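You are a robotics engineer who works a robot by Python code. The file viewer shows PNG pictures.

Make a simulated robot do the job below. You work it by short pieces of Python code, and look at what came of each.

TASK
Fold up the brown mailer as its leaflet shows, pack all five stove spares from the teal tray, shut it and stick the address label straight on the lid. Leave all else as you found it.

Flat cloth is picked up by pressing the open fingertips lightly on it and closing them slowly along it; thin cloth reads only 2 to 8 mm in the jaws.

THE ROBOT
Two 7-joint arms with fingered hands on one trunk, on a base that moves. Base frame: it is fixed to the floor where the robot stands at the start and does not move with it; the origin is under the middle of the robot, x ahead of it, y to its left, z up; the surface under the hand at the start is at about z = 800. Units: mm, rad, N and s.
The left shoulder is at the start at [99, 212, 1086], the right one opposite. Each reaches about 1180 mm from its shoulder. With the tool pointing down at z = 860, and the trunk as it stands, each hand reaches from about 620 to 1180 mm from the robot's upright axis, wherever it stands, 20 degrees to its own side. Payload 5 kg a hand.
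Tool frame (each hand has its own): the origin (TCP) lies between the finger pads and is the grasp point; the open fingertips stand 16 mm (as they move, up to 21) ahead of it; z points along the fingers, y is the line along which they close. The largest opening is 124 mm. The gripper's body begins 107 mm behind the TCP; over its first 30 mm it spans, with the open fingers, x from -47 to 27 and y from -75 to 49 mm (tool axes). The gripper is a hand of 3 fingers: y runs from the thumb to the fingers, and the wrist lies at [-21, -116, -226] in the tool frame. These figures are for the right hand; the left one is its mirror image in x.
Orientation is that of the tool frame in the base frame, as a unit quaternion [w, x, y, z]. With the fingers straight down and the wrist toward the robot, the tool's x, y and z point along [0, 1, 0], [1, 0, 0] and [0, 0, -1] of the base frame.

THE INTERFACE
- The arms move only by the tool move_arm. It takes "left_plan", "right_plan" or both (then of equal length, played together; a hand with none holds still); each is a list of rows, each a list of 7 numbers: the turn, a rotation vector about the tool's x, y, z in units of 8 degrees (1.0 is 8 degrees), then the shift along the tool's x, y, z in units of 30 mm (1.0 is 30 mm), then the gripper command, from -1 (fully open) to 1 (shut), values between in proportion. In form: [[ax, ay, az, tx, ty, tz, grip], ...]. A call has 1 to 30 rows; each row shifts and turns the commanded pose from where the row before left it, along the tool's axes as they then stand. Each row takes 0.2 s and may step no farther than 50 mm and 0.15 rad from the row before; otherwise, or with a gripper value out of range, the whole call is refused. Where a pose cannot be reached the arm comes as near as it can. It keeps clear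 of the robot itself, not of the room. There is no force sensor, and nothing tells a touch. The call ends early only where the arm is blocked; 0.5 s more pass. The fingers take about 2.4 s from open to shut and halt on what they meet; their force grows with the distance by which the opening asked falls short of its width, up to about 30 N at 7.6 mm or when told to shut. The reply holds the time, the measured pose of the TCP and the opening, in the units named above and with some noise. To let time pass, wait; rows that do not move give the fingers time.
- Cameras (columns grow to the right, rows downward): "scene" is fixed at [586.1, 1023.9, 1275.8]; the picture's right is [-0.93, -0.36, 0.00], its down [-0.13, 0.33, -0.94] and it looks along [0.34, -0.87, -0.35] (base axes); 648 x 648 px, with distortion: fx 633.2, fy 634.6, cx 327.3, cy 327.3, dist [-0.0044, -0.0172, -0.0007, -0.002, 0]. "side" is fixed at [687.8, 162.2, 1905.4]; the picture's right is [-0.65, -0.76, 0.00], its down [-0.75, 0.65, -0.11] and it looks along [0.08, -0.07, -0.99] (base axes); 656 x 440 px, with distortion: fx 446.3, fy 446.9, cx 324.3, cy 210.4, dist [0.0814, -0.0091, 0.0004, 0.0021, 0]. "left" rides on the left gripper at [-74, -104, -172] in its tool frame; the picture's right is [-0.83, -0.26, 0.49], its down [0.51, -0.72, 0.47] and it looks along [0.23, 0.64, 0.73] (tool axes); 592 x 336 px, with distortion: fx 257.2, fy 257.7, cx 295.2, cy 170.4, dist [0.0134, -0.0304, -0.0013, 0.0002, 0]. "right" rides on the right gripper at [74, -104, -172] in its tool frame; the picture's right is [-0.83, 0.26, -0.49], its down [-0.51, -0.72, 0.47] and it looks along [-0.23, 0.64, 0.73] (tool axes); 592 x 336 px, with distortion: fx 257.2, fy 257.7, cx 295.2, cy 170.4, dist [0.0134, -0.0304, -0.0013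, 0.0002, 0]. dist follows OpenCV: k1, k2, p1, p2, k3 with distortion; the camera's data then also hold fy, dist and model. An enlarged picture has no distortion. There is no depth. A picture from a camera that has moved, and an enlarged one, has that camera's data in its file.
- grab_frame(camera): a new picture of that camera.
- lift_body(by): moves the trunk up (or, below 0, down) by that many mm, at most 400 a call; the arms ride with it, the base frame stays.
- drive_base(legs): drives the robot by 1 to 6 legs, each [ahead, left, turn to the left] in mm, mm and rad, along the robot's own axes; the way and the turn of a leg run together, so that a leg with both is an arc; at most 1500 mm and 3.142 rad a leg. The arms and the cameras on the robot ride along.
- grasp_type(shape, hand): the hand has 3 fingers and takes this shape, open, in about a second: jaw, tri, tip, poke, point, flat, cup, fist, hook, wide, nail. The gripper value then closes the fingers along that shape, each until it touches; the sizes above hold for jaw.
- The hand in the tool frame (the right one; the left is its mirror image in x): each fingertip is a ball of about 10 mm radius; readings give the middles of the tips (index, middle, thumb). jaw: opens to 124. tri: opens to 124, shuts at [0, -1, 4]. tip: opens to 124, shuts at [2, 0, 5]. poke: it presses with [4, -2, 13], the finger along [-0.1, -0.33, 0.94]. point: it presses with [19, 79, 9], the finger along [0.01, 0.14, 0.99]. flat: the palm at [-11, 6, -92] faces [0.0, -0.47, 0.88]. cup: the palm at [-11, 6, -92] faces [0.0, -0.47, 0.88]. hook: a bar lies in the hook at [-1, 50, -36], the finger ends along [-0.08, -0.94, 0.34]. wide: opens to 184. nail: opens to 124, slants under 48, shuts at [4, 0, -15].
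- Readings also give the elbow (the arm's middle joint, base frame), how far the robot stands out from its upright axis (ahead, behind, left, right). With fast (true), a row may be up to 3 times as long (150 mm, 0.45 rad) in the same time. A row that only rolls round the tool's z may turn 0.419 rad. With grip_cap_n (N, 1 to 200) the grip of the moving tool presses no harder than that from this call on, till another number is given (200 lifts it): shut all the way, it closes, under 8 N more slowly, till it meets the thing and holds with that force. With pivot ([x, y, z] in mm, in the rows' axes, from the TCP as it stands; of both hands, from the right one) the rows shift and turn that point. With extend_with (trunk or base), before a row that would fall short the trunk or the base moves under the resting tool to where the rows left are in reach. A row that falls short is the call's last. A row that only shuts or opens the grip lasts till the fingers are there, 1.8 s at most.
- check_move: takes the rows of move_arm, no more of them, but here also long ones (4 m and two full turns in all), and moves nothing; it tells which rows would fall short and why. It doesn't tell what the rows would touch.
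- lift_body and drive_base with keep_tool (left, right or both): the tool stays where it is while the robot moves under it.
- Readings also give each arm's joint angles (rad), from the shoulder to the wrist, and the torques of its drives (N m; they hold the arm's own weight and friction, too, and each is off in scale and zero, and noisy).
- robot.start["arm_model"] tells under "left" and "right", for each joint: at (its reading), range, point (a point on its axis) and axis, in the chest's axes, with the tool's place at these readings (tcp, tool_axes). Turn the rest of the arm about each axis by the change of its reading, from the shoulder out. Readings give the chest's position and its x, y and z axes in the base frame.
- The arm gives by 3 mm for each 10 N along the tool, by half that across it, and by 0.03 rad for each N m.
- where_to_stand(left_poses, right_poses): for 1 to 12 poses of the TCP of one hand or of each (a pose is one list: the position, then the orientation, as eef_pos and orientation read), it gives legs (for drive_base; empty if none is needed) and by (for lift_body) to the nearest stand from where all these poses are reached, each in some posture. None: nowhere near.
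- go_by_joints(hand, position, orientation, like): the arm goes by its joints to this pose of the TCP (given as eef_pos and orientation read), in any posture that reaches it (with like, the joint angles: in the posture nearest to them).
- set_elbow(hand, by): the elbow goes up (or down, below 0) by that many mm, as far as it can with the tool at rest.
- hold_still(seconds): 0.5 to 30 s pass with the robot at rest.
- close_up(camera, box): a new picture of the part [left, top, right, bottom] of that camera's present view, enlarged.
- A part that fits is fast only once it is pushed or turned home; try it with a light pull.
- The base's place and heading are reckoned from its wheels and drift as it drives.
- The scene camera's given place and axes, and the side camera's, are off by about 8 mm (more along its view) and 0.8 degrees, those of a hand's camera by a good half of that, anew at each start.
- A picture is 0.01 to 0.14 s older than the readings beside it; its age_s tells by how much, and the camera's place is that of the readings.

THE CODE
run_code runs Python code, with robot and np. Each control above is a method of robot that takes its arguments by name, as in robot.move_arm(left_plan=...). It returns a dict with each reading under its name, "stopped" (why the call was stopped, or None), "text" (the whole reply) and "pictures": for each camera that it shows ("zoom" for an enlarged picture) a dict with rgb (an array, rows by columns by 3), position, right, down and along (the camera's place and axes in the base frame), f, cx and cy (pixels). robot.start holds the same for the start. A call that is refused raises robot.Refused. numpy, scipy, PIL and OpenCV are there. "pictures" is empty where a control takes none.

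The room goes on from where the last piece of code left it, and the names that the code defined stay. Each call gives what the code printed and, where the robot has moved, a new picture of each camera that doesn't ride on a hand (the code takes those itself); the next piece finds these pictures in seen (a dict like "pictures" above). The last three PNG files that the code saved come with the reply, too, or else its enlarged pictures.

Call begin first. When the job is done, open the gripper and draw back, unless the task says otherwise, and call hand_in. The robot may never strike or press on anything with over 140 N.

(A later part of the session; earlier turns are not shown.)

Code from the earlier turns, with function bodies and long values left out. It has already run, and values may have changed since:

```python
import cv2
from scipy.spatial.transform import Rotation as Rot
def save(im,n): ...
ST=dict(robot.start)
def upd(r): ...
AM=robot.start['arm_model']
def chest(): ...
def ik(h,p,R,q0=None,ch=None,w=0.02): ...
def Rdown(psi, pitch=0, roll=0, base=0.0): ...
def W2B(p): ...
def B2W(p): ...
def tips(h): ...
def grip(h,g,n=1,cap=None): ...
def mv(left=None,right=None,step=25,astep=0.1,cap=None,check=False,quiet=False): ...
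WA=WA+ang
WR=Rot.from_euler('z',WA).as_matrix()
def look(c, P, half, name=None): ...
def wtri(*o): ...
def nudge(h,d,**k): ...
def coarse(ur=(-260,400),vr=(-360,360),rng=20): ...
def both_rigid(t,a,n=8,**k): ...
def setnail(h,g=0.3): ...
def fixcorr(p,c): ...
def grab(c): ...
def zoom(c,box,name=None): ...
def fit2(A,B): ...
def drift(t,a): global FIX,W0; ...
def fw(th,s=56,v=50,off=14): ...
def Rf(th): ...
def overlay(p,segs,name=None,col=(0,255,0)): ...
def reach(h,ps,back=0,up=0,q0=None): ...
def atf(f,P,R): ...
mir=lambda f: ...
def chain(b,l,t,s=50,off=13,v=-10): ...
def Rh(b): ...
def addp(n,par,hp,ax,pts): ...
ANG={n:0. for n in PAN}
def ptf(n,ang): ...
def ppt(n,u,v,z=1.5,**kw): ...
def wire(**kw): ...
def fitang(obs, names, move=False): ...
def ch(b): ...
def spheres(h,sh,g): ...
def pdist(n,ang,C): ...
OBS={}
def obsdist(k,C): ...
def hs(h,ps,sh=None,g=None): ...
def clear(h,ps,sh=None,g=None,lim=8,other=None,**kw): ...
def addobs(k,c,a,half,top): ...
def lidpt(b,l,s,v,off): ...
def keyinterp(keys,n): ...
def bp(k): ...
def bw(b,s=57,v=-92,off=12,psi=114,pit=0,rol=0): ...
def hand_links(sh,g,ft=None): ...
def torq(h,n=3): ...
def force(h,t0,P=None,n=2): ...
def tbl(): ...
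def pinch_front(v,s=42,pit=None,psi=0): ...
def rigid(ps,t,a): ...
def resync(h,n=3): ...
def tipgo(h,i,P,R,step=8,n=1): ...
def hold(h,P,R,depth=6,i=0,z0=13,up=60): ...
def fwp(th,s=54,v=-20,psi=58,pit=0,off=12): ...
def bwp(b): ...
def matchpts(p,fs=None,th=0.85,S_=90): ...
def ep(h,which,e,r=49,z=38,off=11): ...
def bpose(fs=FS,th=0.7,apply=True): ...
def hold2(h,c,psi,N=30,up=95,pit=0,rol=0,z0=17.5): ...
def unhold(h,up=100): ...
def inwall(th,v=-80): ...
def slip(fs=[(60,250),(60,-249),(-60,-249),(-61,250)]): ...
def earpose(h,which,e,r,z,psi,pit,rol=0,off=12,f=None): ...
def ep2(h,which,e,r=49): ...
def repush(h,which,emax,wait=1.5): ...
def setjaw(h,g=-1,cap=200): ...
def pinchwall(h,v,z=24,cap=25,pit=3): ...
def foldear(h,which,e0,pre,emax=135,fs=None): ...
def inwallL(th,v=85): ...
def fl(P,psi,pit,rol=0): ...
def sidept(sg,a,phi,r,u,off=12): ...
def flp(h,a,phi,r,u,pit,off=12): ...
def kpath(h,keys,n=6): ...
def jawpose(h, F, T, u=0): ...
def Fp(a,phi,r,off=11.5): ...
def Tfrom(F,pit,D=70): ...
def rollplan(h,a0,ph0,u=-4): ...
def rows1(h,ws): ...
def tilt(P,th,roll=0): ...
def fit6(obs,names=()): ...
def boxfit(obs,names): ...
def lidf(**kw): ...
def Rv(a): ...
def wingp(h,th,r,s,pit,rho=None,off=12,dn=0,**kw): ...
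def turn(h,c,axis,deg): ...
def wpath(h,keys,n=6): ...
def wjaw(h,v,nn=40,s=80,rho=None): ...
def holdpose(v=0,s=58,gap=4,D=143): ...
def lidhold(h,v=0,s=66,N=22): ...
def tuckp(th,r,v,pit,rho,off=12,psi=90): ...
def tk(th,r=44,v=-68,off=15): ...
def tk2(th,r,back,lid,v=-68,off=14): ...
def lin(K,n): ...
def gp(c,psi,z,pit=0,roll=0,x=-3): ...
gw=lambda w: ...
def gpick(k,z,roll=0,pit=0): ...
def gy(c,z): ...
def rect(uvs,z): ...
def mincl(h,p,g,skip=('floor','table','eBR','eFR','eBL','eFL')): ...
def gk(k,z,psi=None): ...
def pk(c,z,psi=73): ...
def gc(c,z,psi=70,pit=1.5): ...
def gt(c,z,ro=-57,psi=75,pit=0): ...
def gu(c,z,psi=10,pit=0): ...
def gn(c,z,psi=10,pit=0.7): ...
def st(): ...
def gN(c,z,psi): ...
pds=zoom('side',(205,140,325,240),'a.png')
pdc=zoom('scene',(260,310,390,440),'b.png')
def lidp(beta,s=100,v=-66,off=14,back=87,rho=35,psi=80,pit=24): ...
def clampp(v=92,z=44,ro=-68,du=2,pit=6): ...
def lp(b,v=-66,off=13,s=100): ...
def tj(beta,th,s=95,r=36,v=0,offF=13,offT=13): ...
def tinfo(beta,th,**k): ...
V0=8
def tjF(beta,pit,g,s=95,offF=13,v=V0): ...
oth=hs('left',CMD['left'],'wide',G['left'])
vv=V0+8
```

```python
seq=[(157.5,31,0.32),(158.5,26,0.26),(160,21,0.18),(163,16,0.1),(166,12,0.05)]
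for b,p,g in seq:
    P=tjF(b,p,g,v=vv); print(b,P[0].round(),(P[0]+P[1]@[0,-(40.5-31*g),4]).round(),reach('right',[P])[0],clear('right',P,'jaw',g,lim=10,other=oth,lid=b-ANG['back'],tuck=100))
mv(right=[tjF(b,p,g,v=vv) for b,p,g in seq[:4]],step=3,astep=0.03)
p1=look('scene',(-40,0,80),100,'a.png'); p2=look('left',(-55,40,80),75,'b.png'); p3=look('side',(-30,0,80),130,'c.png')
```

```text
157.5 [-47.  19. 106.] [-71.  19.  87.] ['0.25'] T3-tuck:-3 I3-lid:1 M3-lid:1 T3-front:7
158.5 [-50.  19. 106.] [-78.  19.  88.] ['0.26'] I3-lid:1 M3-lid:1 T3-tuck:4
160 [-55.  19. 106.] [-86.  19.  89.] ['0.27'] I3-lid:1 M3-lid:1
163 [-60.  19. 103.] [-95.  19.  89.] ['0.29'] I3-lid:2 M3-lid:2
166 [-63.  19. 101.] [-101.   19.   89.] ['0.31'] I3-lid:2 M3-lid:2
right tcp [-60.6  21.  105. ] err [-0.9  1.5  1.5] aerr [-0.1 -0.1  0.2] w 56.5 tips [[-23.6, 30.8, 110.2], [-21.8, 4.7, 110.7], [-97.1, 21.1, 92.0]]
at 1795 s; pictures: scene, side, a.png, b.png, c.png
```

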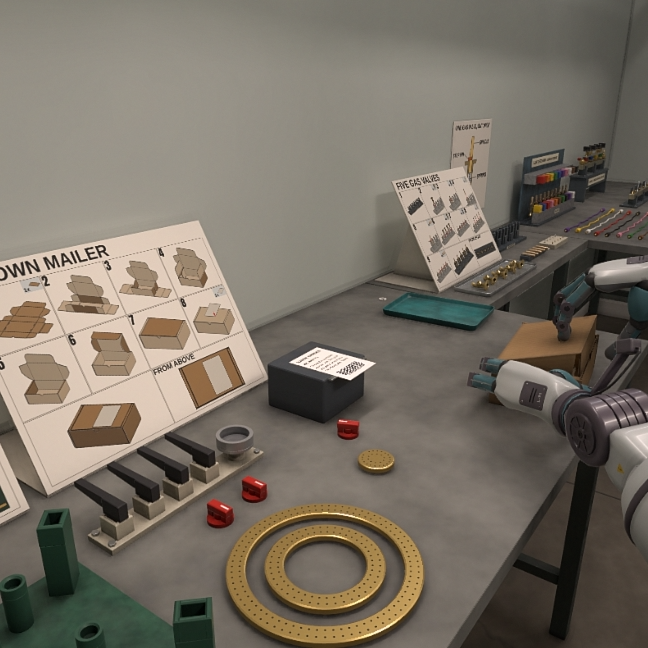

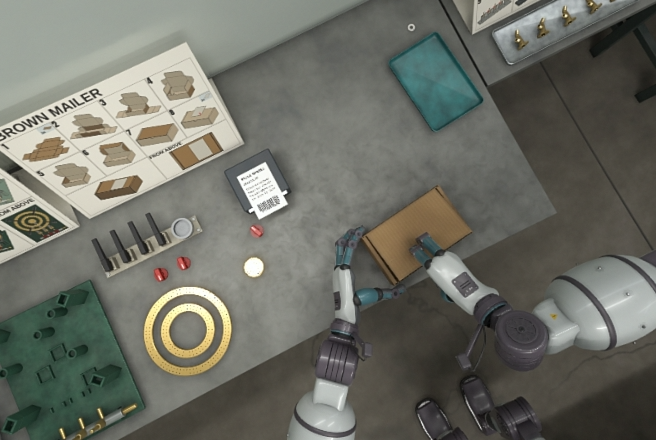

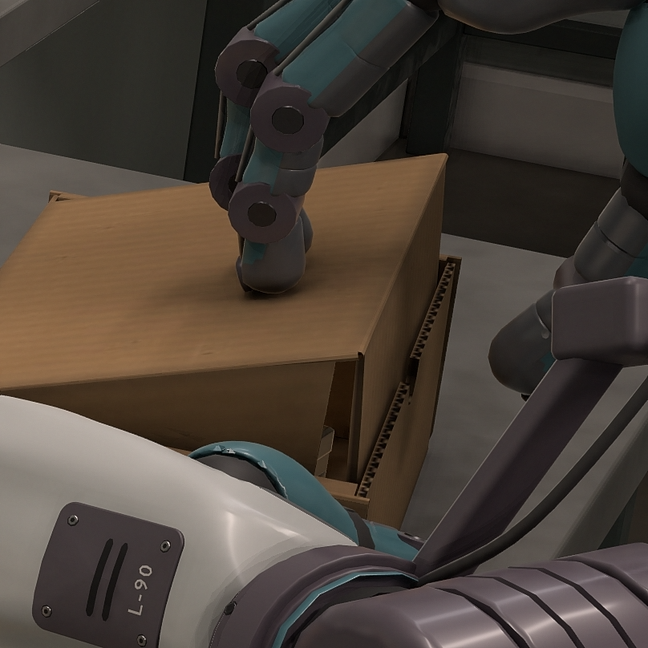

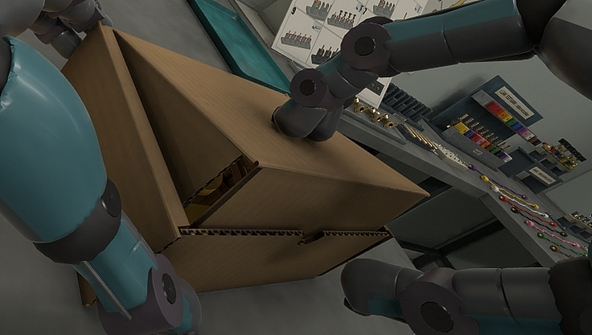

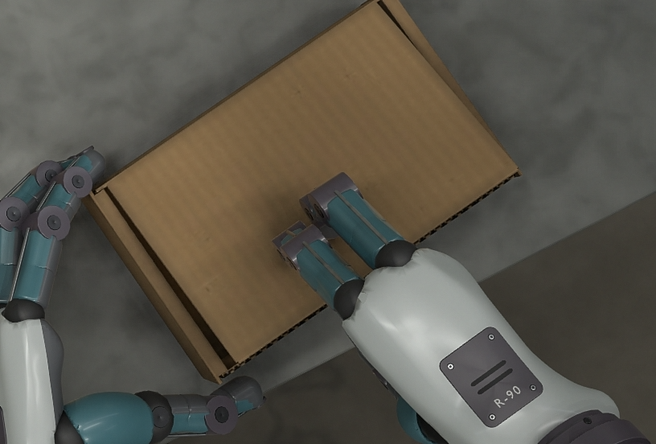

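```python
t0=torq('right',2)
for b,p,g in [(166,12,0.1),(169,9,0.1),(172,7,0.1),(174,6,0.1)]:
    mv(right=tjF(b,p,g,v=vv),step=2.5,astep=0.03); print(b,force('right',t0,tips('right')[:2].mean(0)).round(1))
p1=look('scene',(-30,0,70),100,'a.png'); p2=look('left',(-55,40,70),75,'b.png'); p3=look('side',(-10,0,70),130,'c.png')
```

```text
right tcp [-63.   22.6 102. ] err [-1.   3.1  0.5] aerr [0.1 0.1 0.3] w 55.8 tips [[-25.8, 32.4, 104.4], [-26.2, 6.3, 105.3], [-100.4, 22.7, 91.8]]
166 [-2.   0.6  0.4]
right tcp [-64.4  20.6 100.2] err [-0.5  1.1  1.5] aerr [ 0.1 -0.3  0.1] w 55.9 tips [[-27.0, 30.3, 100.9], [-25.3, 6.1, 101.5], [-102.2, 20.8, 91.7]]
169 [-1.1  0.4 -0.6]
right tcp [-65.7  19.7  96. ] err [-0.4  0.2  0.7] aerr [-0.1 -0.1  0.3] w 56.2 tips [[-28.4, 29.5, 95.3], [-27.4, 4.5, 96.0], [-103.9, 19.8, 88.9]]
172 [ 1.2 -0.4 -1.6]
right tcp [-66.   21.3  95. ] err [0.2 1.8 2.3] aerr [ 0.2 -0.2  0.2] w 56.1 tips [[-28.6, 31.1, 93.8], [-27.7, 6.0, 94.7], [-104.2, 21.4, 88.5]]
174 [-1.4  0.4  0.7]
at 1801 s; pictures: scene, side, a.png, b.png, c.png
```

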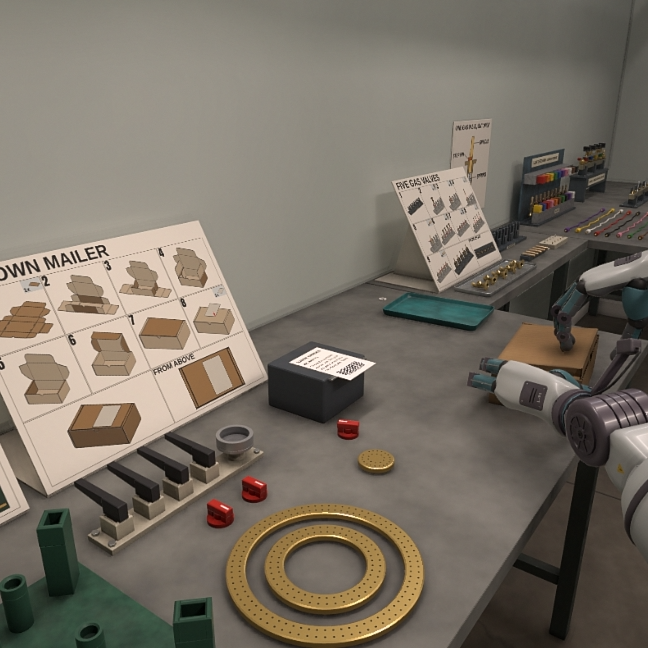

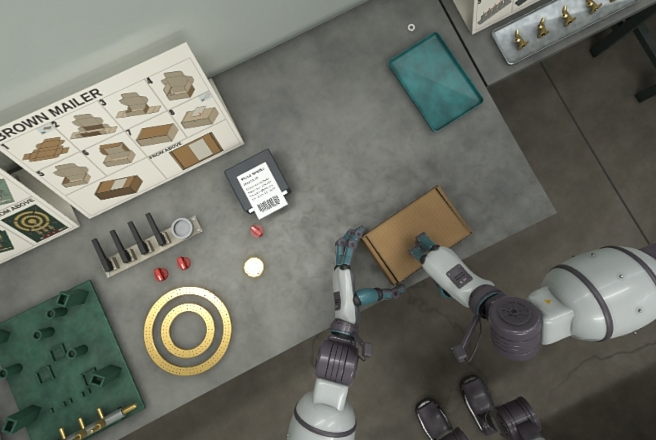

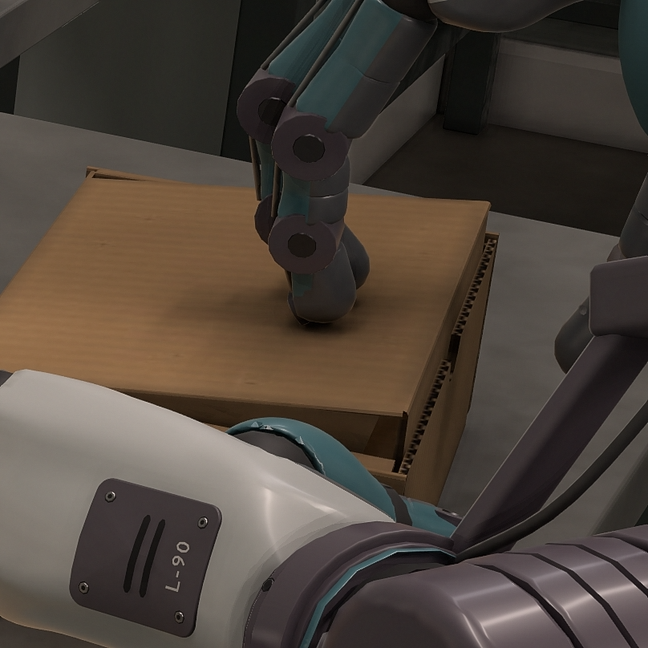

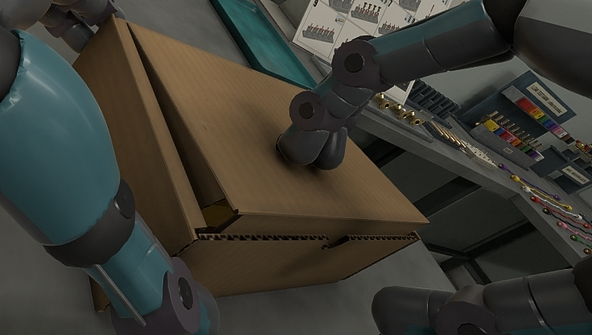

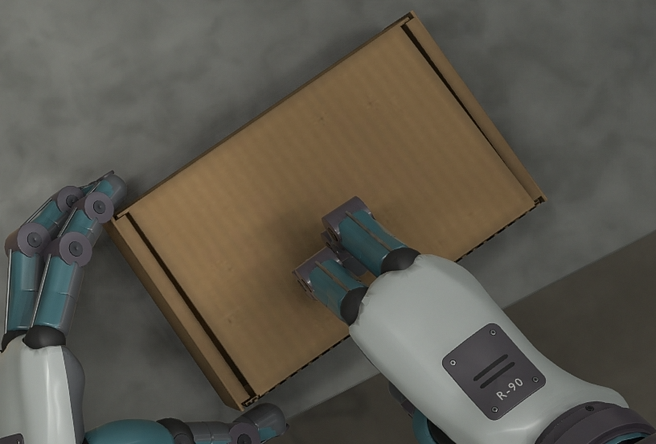

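```python
for b,p,g in [(176,5,0.1),(178,5,0.1),(180,5,0.1),(181.5,5,0.1)]:
    mv(right=tjF(b,p,g,v=vv),step=2,astep=0.03); F=force('right',t0,tips('right')[:2].mean(0)).round(1); print(b,F)
    if F[2]>12: break
p1=look('scene',(-30,0,70),100,'a.png'); p2=look('left',(-55,40,70),75,'b.png'); p3=look('side',(-10,0,70),130,'c.png')
```

```text
right tcp [-68.   20.2  92.9] err [-1.1  0.7  2.8] aerr [ 0.2 -0.3  0.3] w 56.0 tips [[-30.8, 30.0, 91.1], [-29.7, 4.9, 92.0], [-106.4, 20.3, 87.0]]
176 [-2.1 -0.4  1. ]
right tcp [-67.9  21.6  89. ] err [-0.4  2.1  2.2] aerr [ 0.2 -0.3  0.3] w 56.3 tips [[-30.6, 31.4, 87.2], [-29.8, 6.8, 88.0], [-106.2, 21.6, 83.1]]
178 [-2.6  0.3  0.6]
right tcp [-68.9  20.7  85.8] err [-0.9  1.2  2.3] aerr [ 0.2 -0.3  0.3] w 55.6 tips [[-31.6, 30.5, 84.0], [-29.7, 4.9, 83.8], [-107.2, 20.8, 79.9]]
180 [-1.1 -0.1 -0.9]
right tcp [-68.2  22.   82.9] err [0.2 2.5 1.9] aerr [ 0.3 -0.3  0.3] w 56.2 tips [[-30.1, 31.6, 81.3], [-30.7, 7.5, 82.8], [-106.5, 22.1, 77.1]]
181.5 [-0.7  0.5 -2.3]
at 1806 s; pictures: scene, side, a.png, b.png, c.png
```

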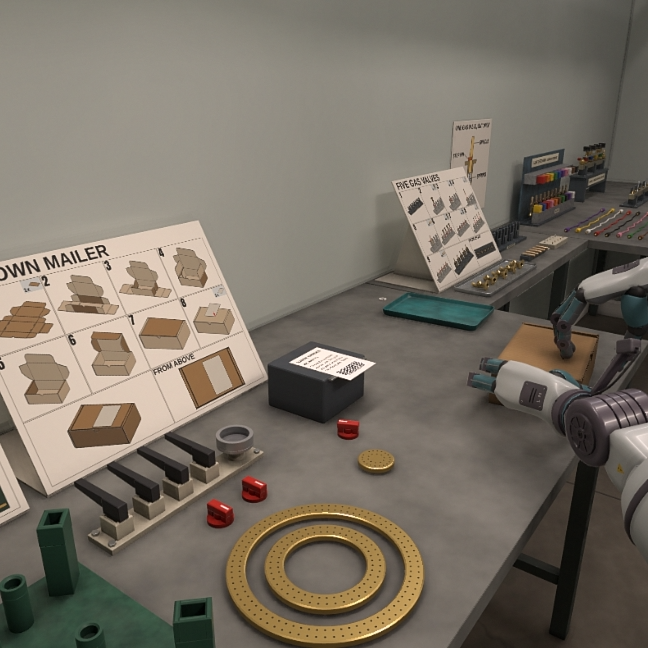

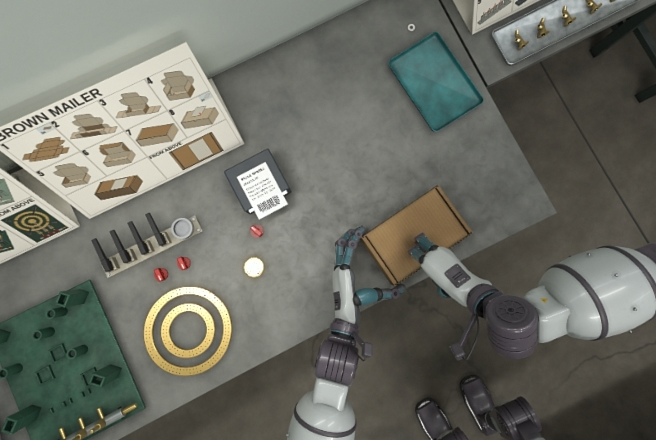

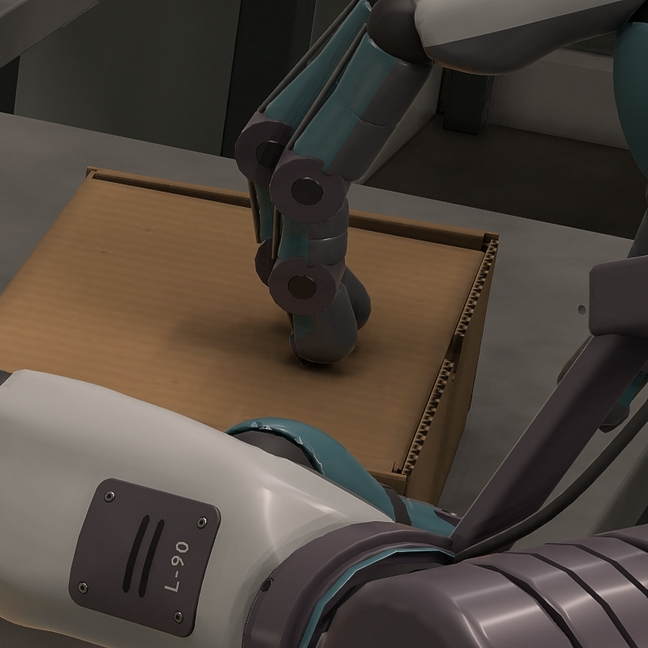

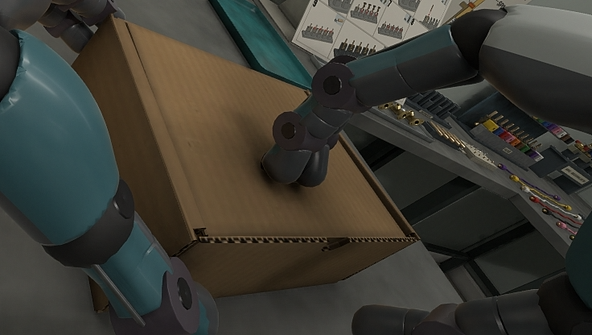

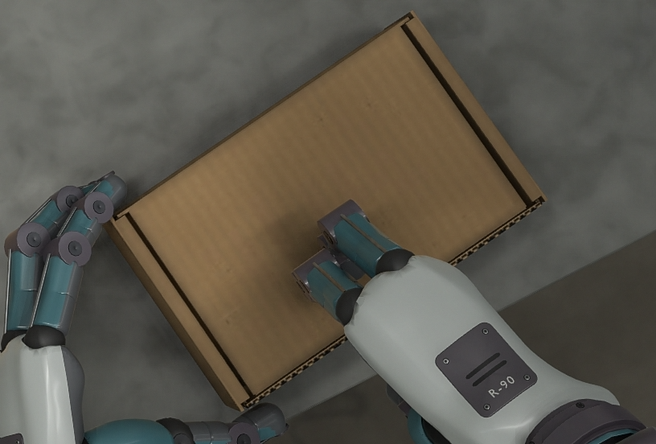

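```python
for b,p,g in [(183,5,0.1),(184.5,5,0.1)]:
    mv(right=tjF(b,p,g,v=vv),step=2,astep=0.03); F=force('right',t0,tips('right')[:2].mean(0)).round(1); print(b,F)
    if F[2]>7: break
p1=look('scene',(-30,0,70),100,'a.png'); p2=look('left',(-55,40,70),75,'b.png'); p3=look('side',(-10,0,70),130,'c.png')
```

```text
right tcp [-69.7  20.2  80.8] err [-1.2  0.7  2.3] aerr [ 0.  -0.2  0.1] w 56.5 tips [[-30.8, 29.3, 79.1], [-32.4, 5.6, 80.7], [-108.1, 20.3, 75.0]]
183 [-1.  -0.8  0.2]
right tcp [-68.8  20.5  80.9] err [-0.   1.   4.9] aerr [ 0.1 -0.7  0.2] w 56.5 tips [[-31.9, 28.4, 79.2], [-31.4, 6.0, 81.1], [-107.1, 20.6, 74.8]]
184.5 [-1.2  0.3  5. ]
at 1809 s; pictures: scene, side, a.png, b.png, c.png
```

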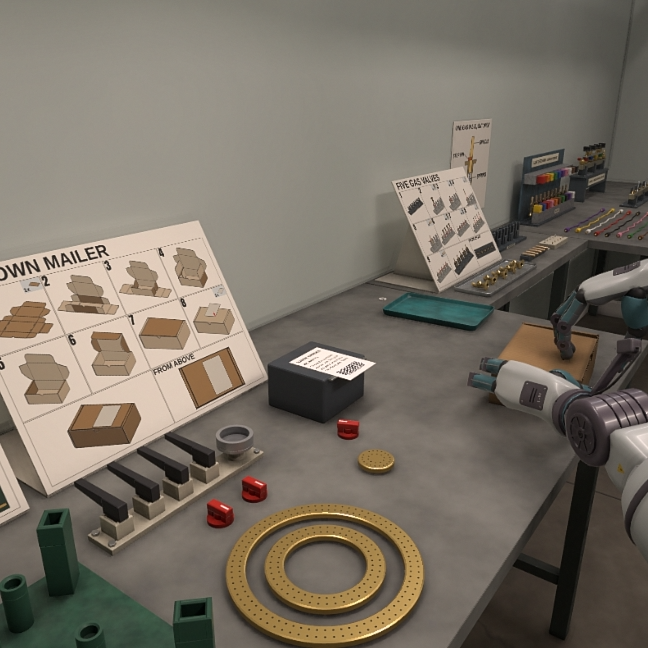

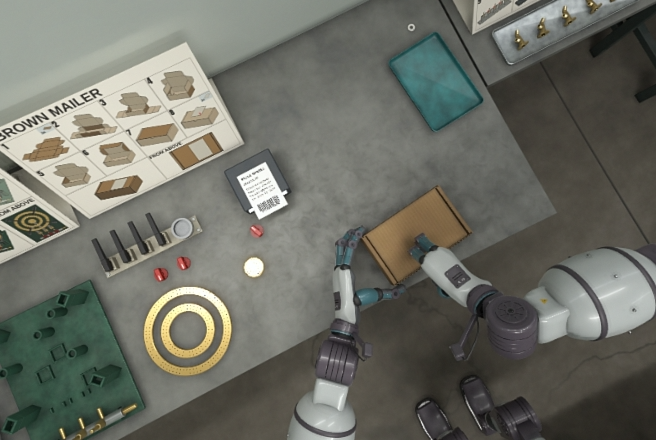

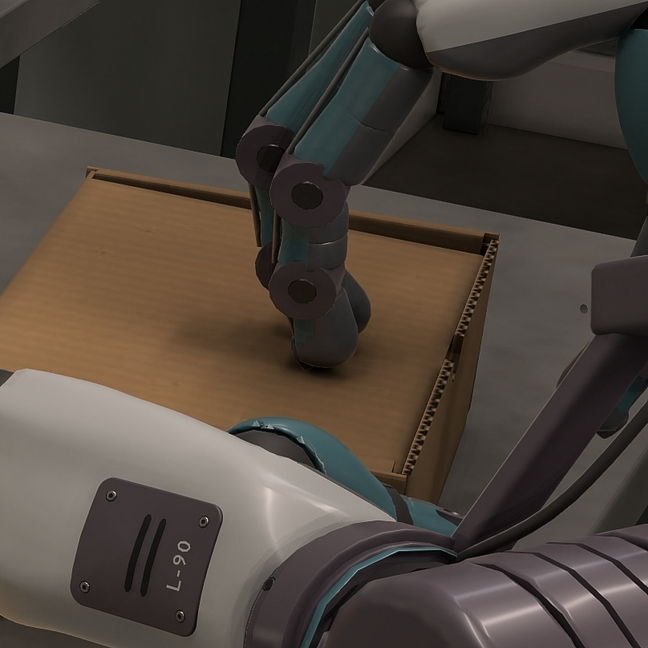

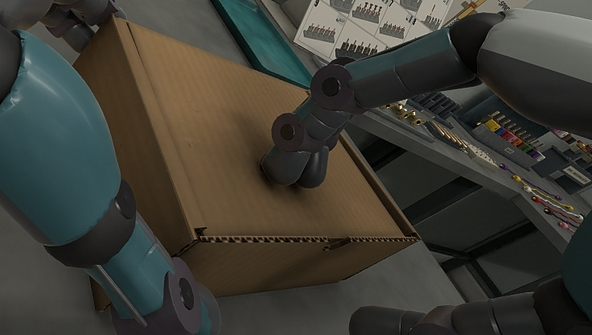

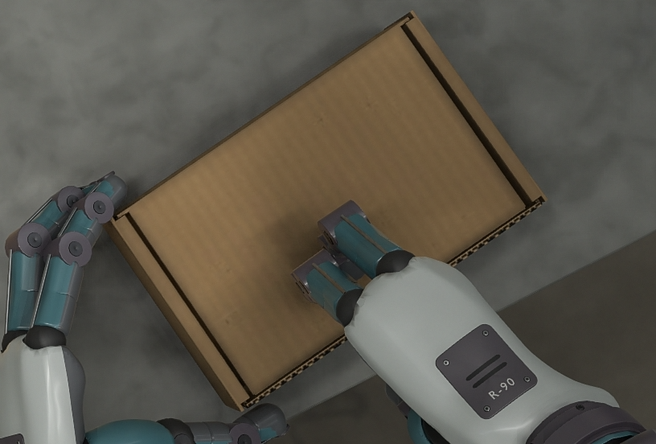

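```python
upd(robot.hold_still(seconds=10))
nudge('right',[0,0,8],step=0.6)
nudge('right',[0,0,8],step=1)
p1=look('scene',(-30,0,70),100,'a.png'); p2=look('left',(-55,40,70),75,'b.png'); p3=look('side',(-10,0,70),130,'c.png')
```

```text
right tcp [-70.9  20.6  87.5] err [-2.1  1.1  3.5] aerr [-0.1  0.   0.3] w 56.1 tips [[-32.8, 29.9, 85.5], [-32.8, 4.7, 86.5], [-109.3, 20.6, 81.9]]
right tcp [-71.   20.5  92.6] err [-2.2  1.   0.6] aerr [-0.1  0.   0.3] w 56.1 tips [[-32.9, 29.9, 90.6], [-32.9, 4.7, 91.6], [-109.4, 20.6, 87.0]]
at 1824 s; pictures: scene, side, a.png, b.png, c.png
```

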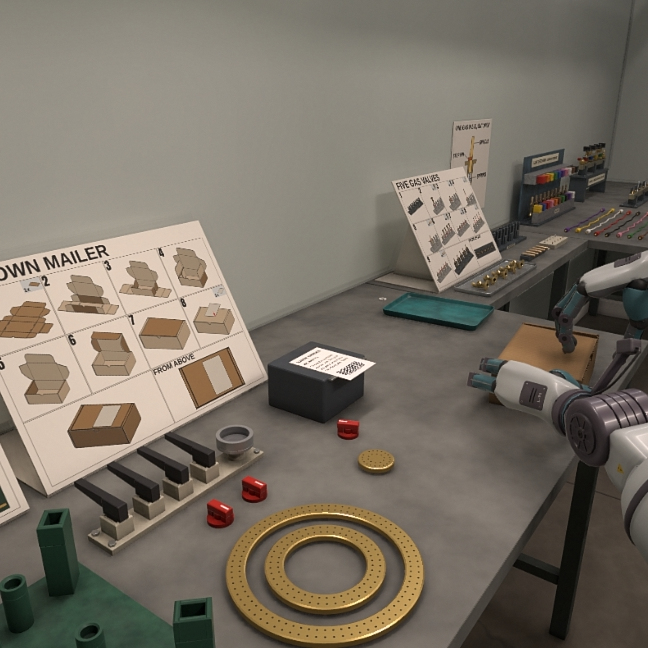

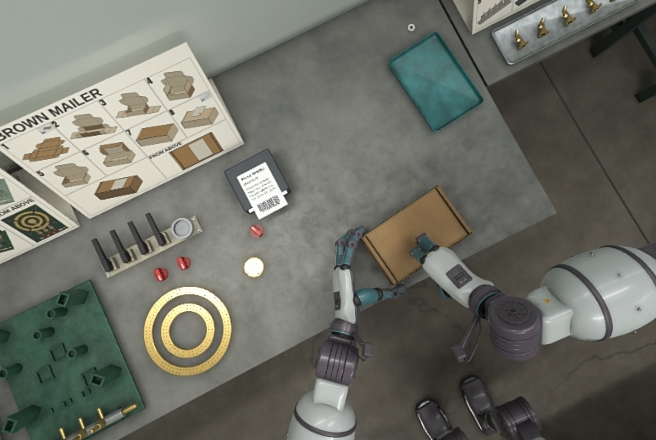

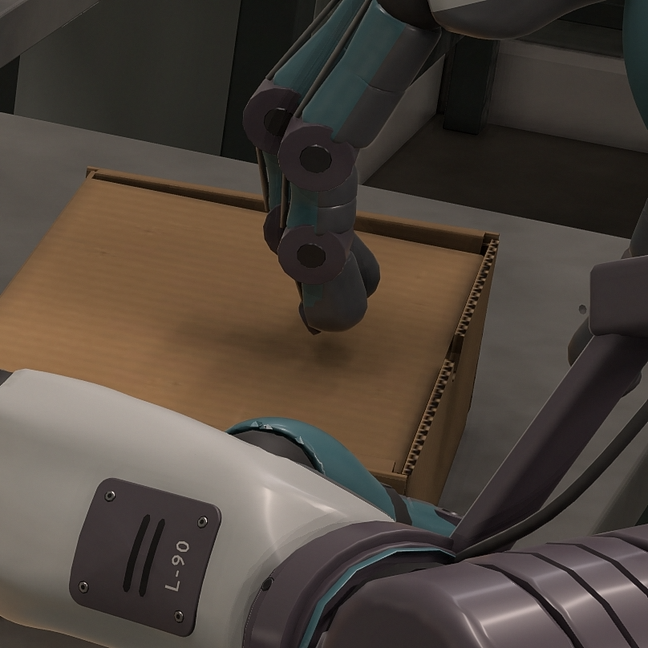

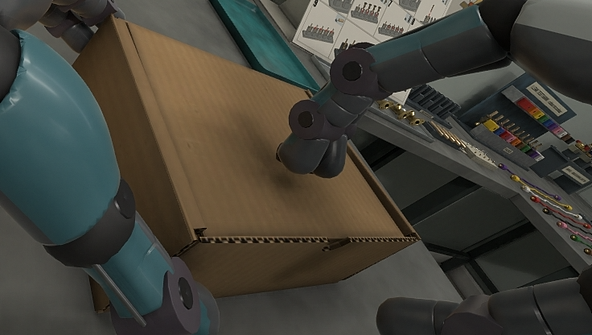

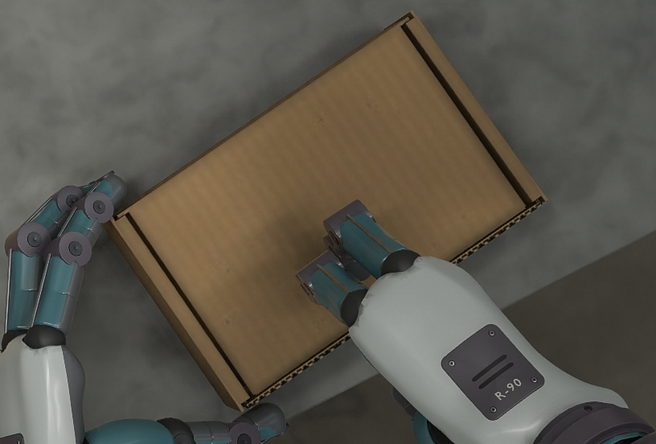

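```python
nudge('right',[0,0,30],step=8)
mv(right=(np.array([-60,-120,200.]),Rdown(0,0),-0.3),step=20)
grip('left',-1,3)
mv(left=[clampp(150,48),clampp(190,110)],step=12)
p1=look('scene',(0,0,40),150,'a.png'); p3=look('side',(0,0,70),110,'c.png'); pl=zoom('scene',[130,320,270,460],'b.png')
```

```text
right tcp [-70.8  20.2 124.4] err [-2.1  0.7  2.4] aerr [-0.1  0.2  0.1] w 56.1 tips [[-32.8, 29.4, 122.3], [-32.8, 4.2, 123.3], [-109.2, 20.3, 118.9]]
right tcp [ -61.5 -117.7  200.7] err [-1.5  2.3  0.7] aerr [0.2 0.1 0.2] w 78.7 tips [[-12.4, -108.8, 195.4], [-11.9, -133.6, 196.6], [-112.5, -117.5, 198.1]]
left tcp [  1.2 188.  114.6] err [-1.   1.1  2.1] aerr [0.1 0.  0.2] w 183.9 tips [[99.4, 212.4, 134.2], [101.1, 221.3, 109.6], [-103.5, 195.1, 117.6]]
at 1832 s; pictures: scene, side, a.png, c.png, b.png
```

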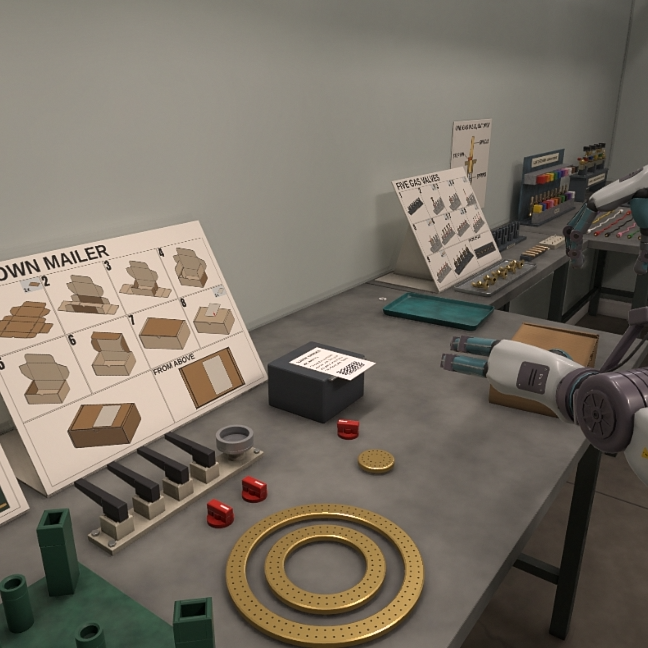

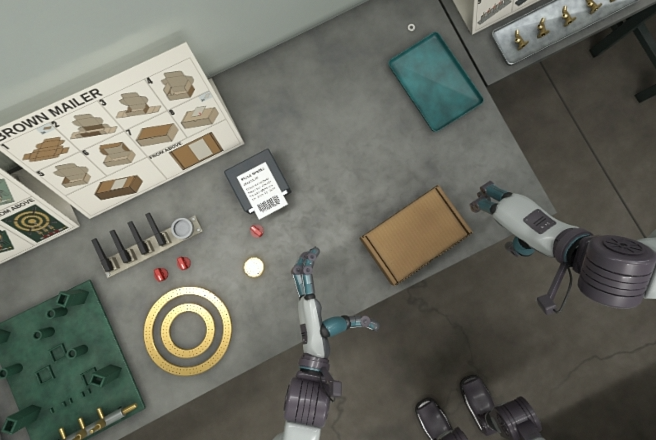

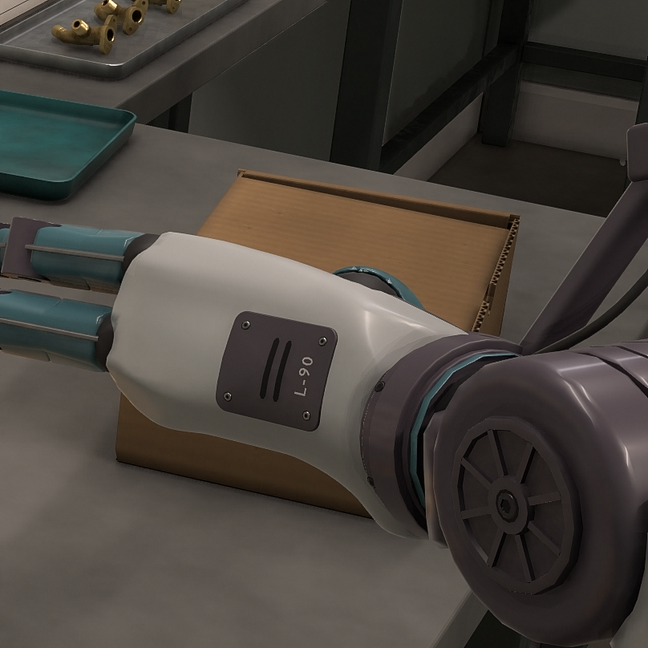

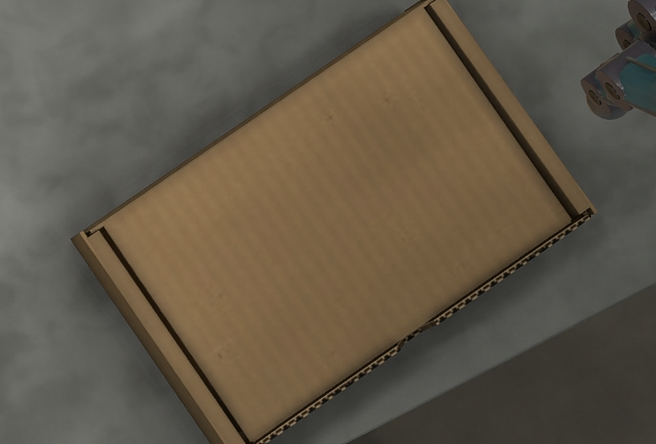

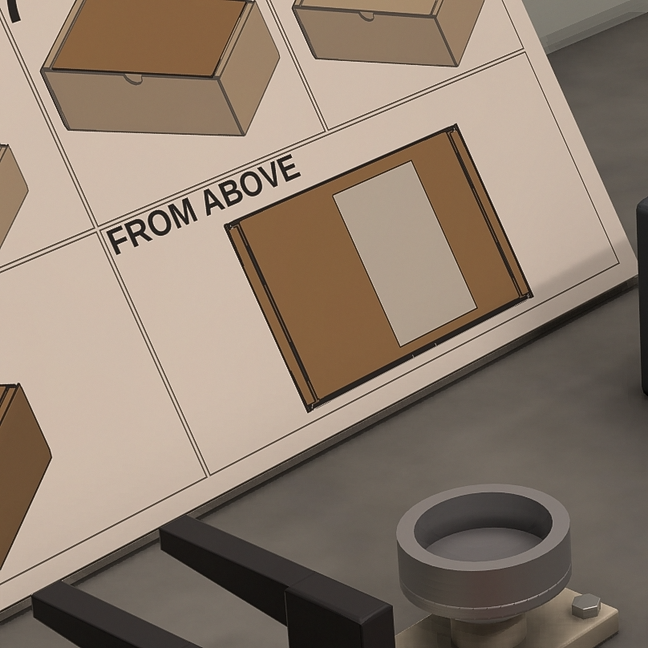

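```python
pl=zoom('scene',[160,325,265,430])
im=np.asarray(pl['rgb']).astype(np.uint8); save(im,'a.png')
pl2=zoom('scene',[150,235,260,345],'b.png')
pl3=zoom('scene',[50,370,160,480],'c.png')
```

```text
at 1832 s; pictures: a.png, b.png, c.png
```

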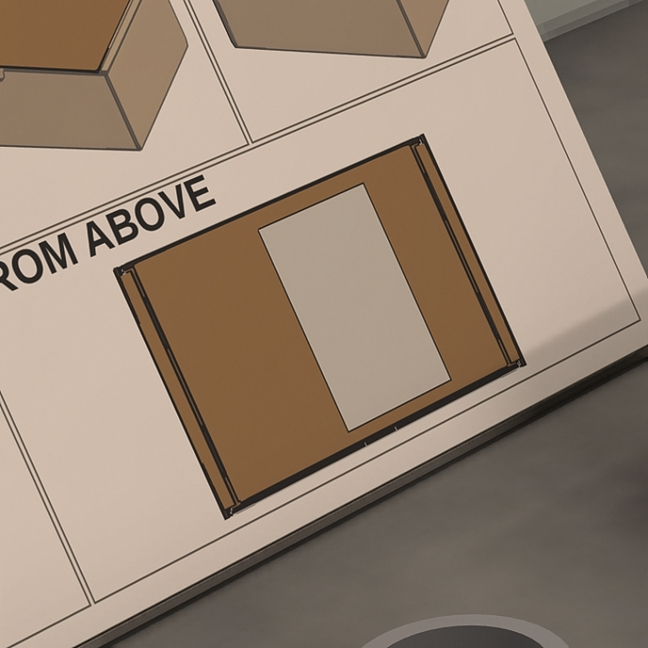

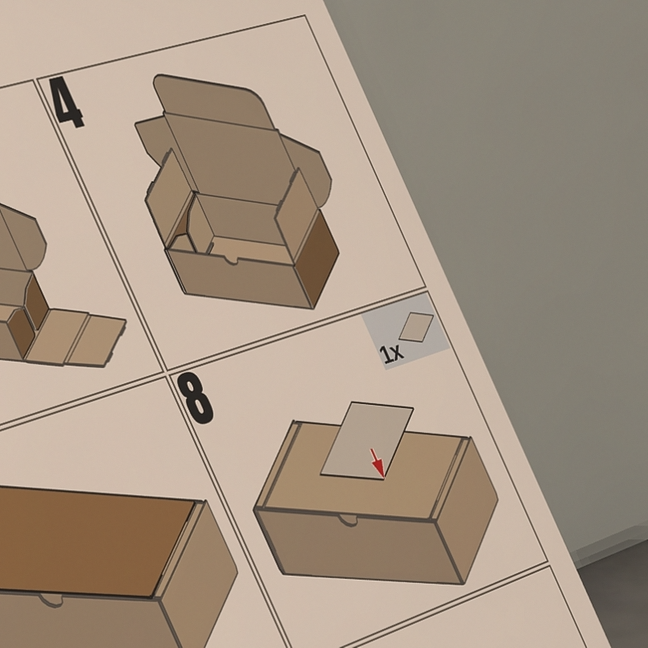

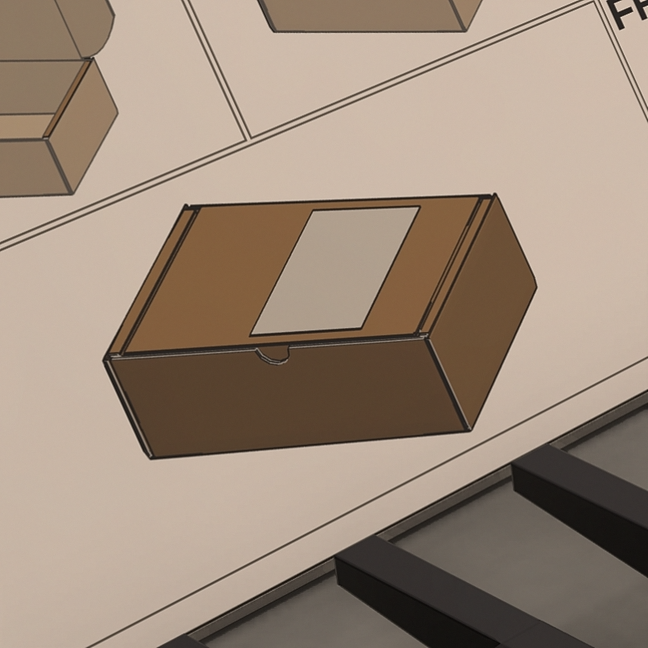

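```python
src=np.float32([[114,269],[423,134],[525,364],[226,519]]); dst=np.float32([[69,109],[69,-109],[-69,-109],[-69,109]])
H=cv2.getPerspectiveTransform(src,dst)
print(cv2.perspectiveTransform(np.float32([[[258.5,229.5],[363,183],[450.5,380],[349,432],[366,444],[397,428]]]),H).round(1))
pds2=look('side',(285,270,65),90,'a.png'); pdc2=look('scene',(285,270,50),100,'b.png')
for a,b in [((202,163),(145,261)),((329,97),(285,186)),((300,352),(447,348)),((428,285),(577,263))]: print(wtri((pds,a),(pdc,b)))
```

```text
[[[ 57.7  17.8]
  [ 57.8 -57.4]
  [-58.1 -57.4]
  [-58.2  17.7]
  [-67.9  10.9]
  [-67.9 -11.7]]]
(array([346.9, 268.1,  75.1]), [0.0, 0.0])
(array([338.4, 193. ,  75.4]), [0.3, 0.3])
(array([234.3, 280.6,  75.4]), [0.3, 0.3])
(array([225.8, 205.7,  75.9]), [0.2, 0.2])
at 1832 s; pictures: a.png, b.png
```

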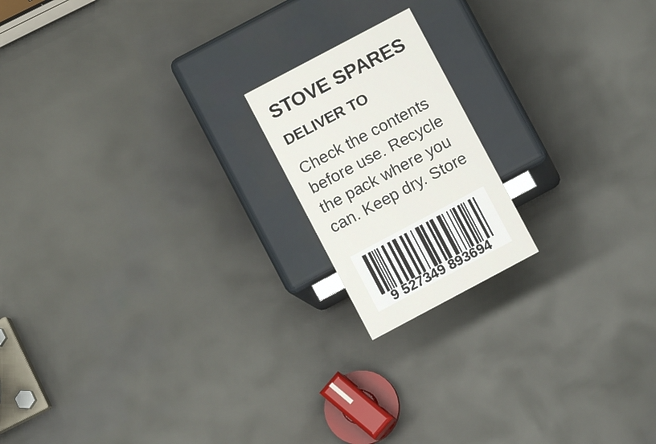

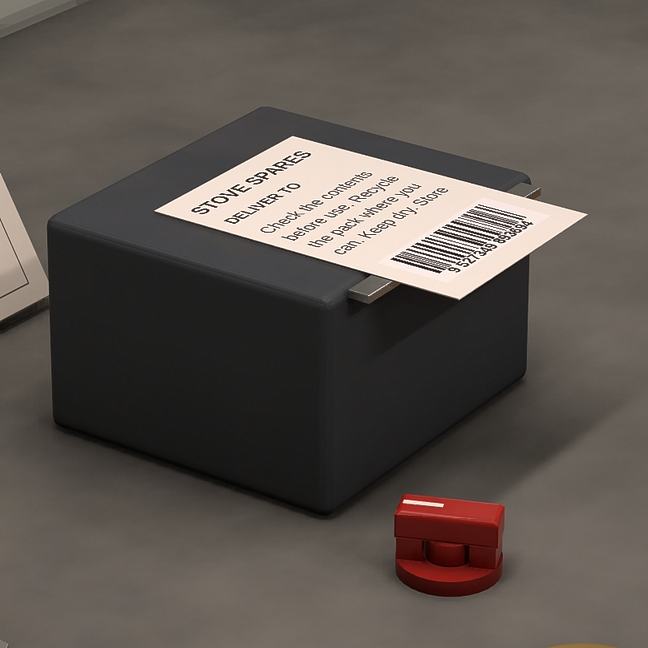

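```python
print(OBS.keys())
for h in ('left','right'):
    print(h,np.round(ST[h+'_joint angles'],2),[np.round(j['range'],2).tolist() for j in robot.start['arm_model'][h]['joints']] if 'joints' in robot.start['arm_model'][h] else robot.start['arm_model'][h].keys())
c,C=chest(); print(B2W(c),(WR.T@C).round(2))
```

```text
dict_keys(['tray', 'disp', 'knob', 'cap', 'leaflet', 'rings', 'green'])
left [ 0.8  1.  -0.4  2.   1.  -0.5  1.3] dict_keys(['at', 'range', 'point', 'axis', 'slides', 'tcp', 'tool_axes'])
right [ 2.   0.9 -1.3  2.1  1.  -1.4  1.1] dict_keys(['at', 'range', 'point', 'axis', 'slides', 'tcp', 'tool_axes'])
[-674.3  104.8  392.7] [[ 0.8  0.1  0.5]
 [-0.1  1.  -0.1]
 [-0.5  0.   0.9]]
at 1832 s; pictures: none, as the robot has not moved
```

```python
np.set_printoptions(precision=2,suppress=True)
for h in ('left','right'): print(h,np.array(AM[h]['range']).round(2).tolist())
for k in OBS: print(k,B2W(np.r_[OBS[k][0],800]).round(),round(OBS[k][1]-np.degrees(WA),1),OBS[k][2],OBS[k][3])
def RT(psi,dl,roll=0): # thumb on top, fingers beneath, pointing at yaw psi, dl below the horizontal
    return Rdown(180+psi,-(90-dl))@Rot.from_euler('z',np.radians(roll)).as_matrix()
def RB(psi,dl): return Rdown(psi,90-dl)
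rng=np.random.default_rng(0)
def multi(h,p,R,n=14,back=0,up=0):
    rg=np.array(AM[h]['range']); c,C=chest(); fw_=np.r_[C[:2,0]/np.linalg.norm(C[:2,0]),0]; out=[]
    for i in range(n):
        q0=rg[:,0]+rng.random(7)*(rg[:,1]-rg[:,0])
        q,err,mg,P=ik(h,W2B(p),WR@R,q0=q0,ch=(c-back*fw_+[0,0,up],C))
        if err<2: out.append((round(mg,2),q.round(2),B2W(P[3]).round()))
    return sorted(out,key=lambda x:-x[0])
for psi in (-50,-30,-6,20):
    for nm,p,dl in (('pick',(238,243,75),0),('place',(-50,-20,100),17)):
        o=multi('left',np.array(p,float),RT(psi+(6 if nm=='place' else 0),dl)); print(psi,nm,len(o),o[:1])
```

```text
left [[-1.15, 2.97], [-0.4, 2.57], [-2.57, 2.57], [0.03, 2.51], [-2.86, 2.86], [-2.01, 2.01], [-3.0, 3.0]]
right [[-1.15, 2.97], [-0.4, 2.57], [-2.57, 2.57], [0.03, 2.51], [-2.86, 2.86], [-2.01, 2.01], [-3.0, 3.0]]
tray [ 283. -274.    0.] -1.9 [110.  74.] 38
disp [308. 235.   0.] -6.1 [76. 62.] 72
knob [223. 305.   0.] -17.1 [18. 18.] 28
cap [153. 358.   0.] -17.1 [25. 25.] 14
leaflet [562. 359.   0.] -8.1 [120. 175.] 260
rings [117. 570.   0.] -5.7 [100. 100.] 18
green [191. 871.   0.] -5.7 [150. 150.] 110
-50 pick 9 [(np.float64(1.07), array([ 1.58,  0.9 , -1.17,  1.45, -1.53,  0.63, -0.45]), array([-302.,  628.,  231.]))]
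-50 place 8 [(np.float64(0.36), array([ 1.93,  0.68, -1.62,  2.16,  0.85, -1.12, -2.16]), array([-210.,  533.,  308.]))]
-30 pick 10 [(np.float64(0.7), array([ 2.04,  0.91, -1.87,  1.61,  0.8 , -0.41, -2.27]), array([-267.,  624.,  347.]))]
-30 place 7 [(np.float64(0.37), array([ 2.05,  0.54, -1.75,  2.15, -2.37,  1.32,  1.47]), array([-178.,  469.,  347.]))]
-6 pick 9 [(np.float64(0.85), array([ 1.58,  0.78, -1.22,  1.67,  0.41, -1.  , -2.06]), array([-275.,  583.,  207.]))]
-6 place 6 [(np.float64(0.47), array([ 2.19,  0.33, -1.89,  2.04, -2.24,  1.48,  1.96]), array([-155.,  375.,  408.]))]
20 pick 7 [(np.float64(0.63), array([ 1.74,  0.62, -1.43,  1.54,  0.34, -1.38, -1.61]), array([-217.,  509.,  238.]))]
20 place 4 [(np.float64(0.44), array([ 2.29,  0.14, -1.98,  1.84,  1.17, -1.57, -0.81]), array([-156.,  284.,  454.]))]
at 1832 s; pictures: none, as the robot has not moved
```

```python
pds3=look('side',(245,240,70),48,'a.png'); pdc3=look('scene',(250,240,65),55,'b.png')
for g in (0,0.5,0.7,1):
    S,N=spheres('left','jaw',g)
    print(g); 
    for n_ in np.unique(N): 
        s=S[N==n_]; print('  ',n_,s[0].round(),s[-1].round(),len(s))
```

```text
0
   I1 [-12.  40. -92.  12.] [-10.  58. -42.  12.] 6
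   I2 [-10.  58. -42.  12.] [-10.  53.  -8.  12.] 5
   I3 [-9. 48. -4. 10.] [-8. 40.  4. 10.] 3
   M1 [ 18.  45. -97.  12.] [ 17.  65. -40.  12.] 6
   M2 [ 17.  65. -40.  12.] [16. 56. -6. 12.] 5
   M3 [16. 50. -2. 10.] [16. 40.  5. 10.] 3
   T1 [  -5.  -33. -105.   17.] [ -3. -43. -58.  15.] 6
   T2 [ -3. -43. -58.  12.] [ -1. -42. -18.  12.] 5
   T3 [ -1. -42. -10.  10.] [ -0. -42.   4.  10.] 3
   cam [ -74. -104. -172.   20.] [ -30. -100. -190.   12.] 4
   palm [  18.   30. -103.   18.] [  -7.  -50. -143.   26.] 16
   wrist [   5.  -62. -160.   32.] [  -0. -116. -226.   46.] 6
0.5
   I1 [-12.  40. -92.  12.] [-10.  50. -39.  12.] 6
   I2 [-10.  50. -39.  12.] [-9. 40. -6. 12.] 5
   I3 [-9. 34. -2. 10.] [-8. 24.  5. 10.] 3
   M1 [ 18.  45. -97.  12.] [ 17.  56. -36.  12.] 6
   M2 [ 17.  56. -36.  12.] [16. 42. -4. 12.] 5
   M3 [16. 35. -1. 10.] [16. 24.  5. 10.] 3
   T1 [  -5.  -33. -105.   17.] [ -3. -40. -56.  15.] 6
   T2 [ -3. -40. -56.  12.] [ -1. -33. -17.  12.] 5
   T3 [ -1. -31.  -9.  10.] [ -0. -26.   4.  10.] 3
   cam [ -74. -104. -172.   20.] [ -30. -100. -190.   12.] 4
   palm [  18.   30. -103.   18.] [  -7.  -50. -143.   26.] 16
   wrist [   5.  -62. -160.   32.] [  -0. -116. -226.   46.] 6
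0.7
   I1 [-12.  40. -92.  12.] [-10.  47. -38.  12.] 6
   I2 [-10.  47. -38.  12.] [-9. 34. -5. 12.] 5
   I3 [-9. 28. -2. 10.] [-8. 17.  5. 10.] 3
   M1 [ 18.  45. -97.  12.] [ 17.  52. -35.  12.] 6
   M2 [ 17.  52. -35.  12.] [16. 36. -3. 12.] 5
   M3 [16. 29. -0. 10.] [16. 18.  5. 10.] 3
   T1 [  -5.  -33. -105.   17.] [ -3. -40. -56.  15.] 6
   T2 [ -3. -40. -56.  12.] [ -1. -30. -16.  12.] 5
   T3 [ -1. -26.  -9.  10.] [ -0. -20.   5.  10.] 3
   cam [ -74. -104. -172.   20.] [ -30. -100. -190.   12.] 4
   palm [  18.   30. -103.   18.] [  -7.  -50. -143.   26.] 16
   wrist [   5.  -62. -160.   32.] [  -0. -116. -226.   46.] 6
1
   I1 [-12.  40. -92.  12.] [-10.  42. -36.  12.] 6
   I2 [-10.  42. -36.  12.] [-9. 26. -4. 12.] 5
   I3 [-9. 20. -1. 10.] [-8.  8.  5. 10.] 3
   M1 [ 18.  45. -97.  12.] [ 17.  47. -33.  12.] 6
   M2 [ 17.  47. -33.  12.] [16. 27. -2. 12.] 5
   M3 [16. 20.  0. 10.] [16.  8.  5. 10.] 3
   T1 [  -5.  -33. -105.   17.] [ -3. -38. -55.  15.] 6
   T2 [ -3. -38. -55.  12.] [ -1. -24. -16.  12.] 5
   T3 [ -1. -19.  -9.  10.] [ -0. -11.   5.  10.] 3
   cam [ -74. -104. -172.   20.] [ -30. -100. -190.   12.] 4
   palm [  18.   30. -103.   18.] [  -7.  -50. -143.   26.] 16
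   wrist [   5.  -62. -160.   32.] [  -0. -116. -226.   46.] 6
at 1832 s; pictures: a.png, b.png
```

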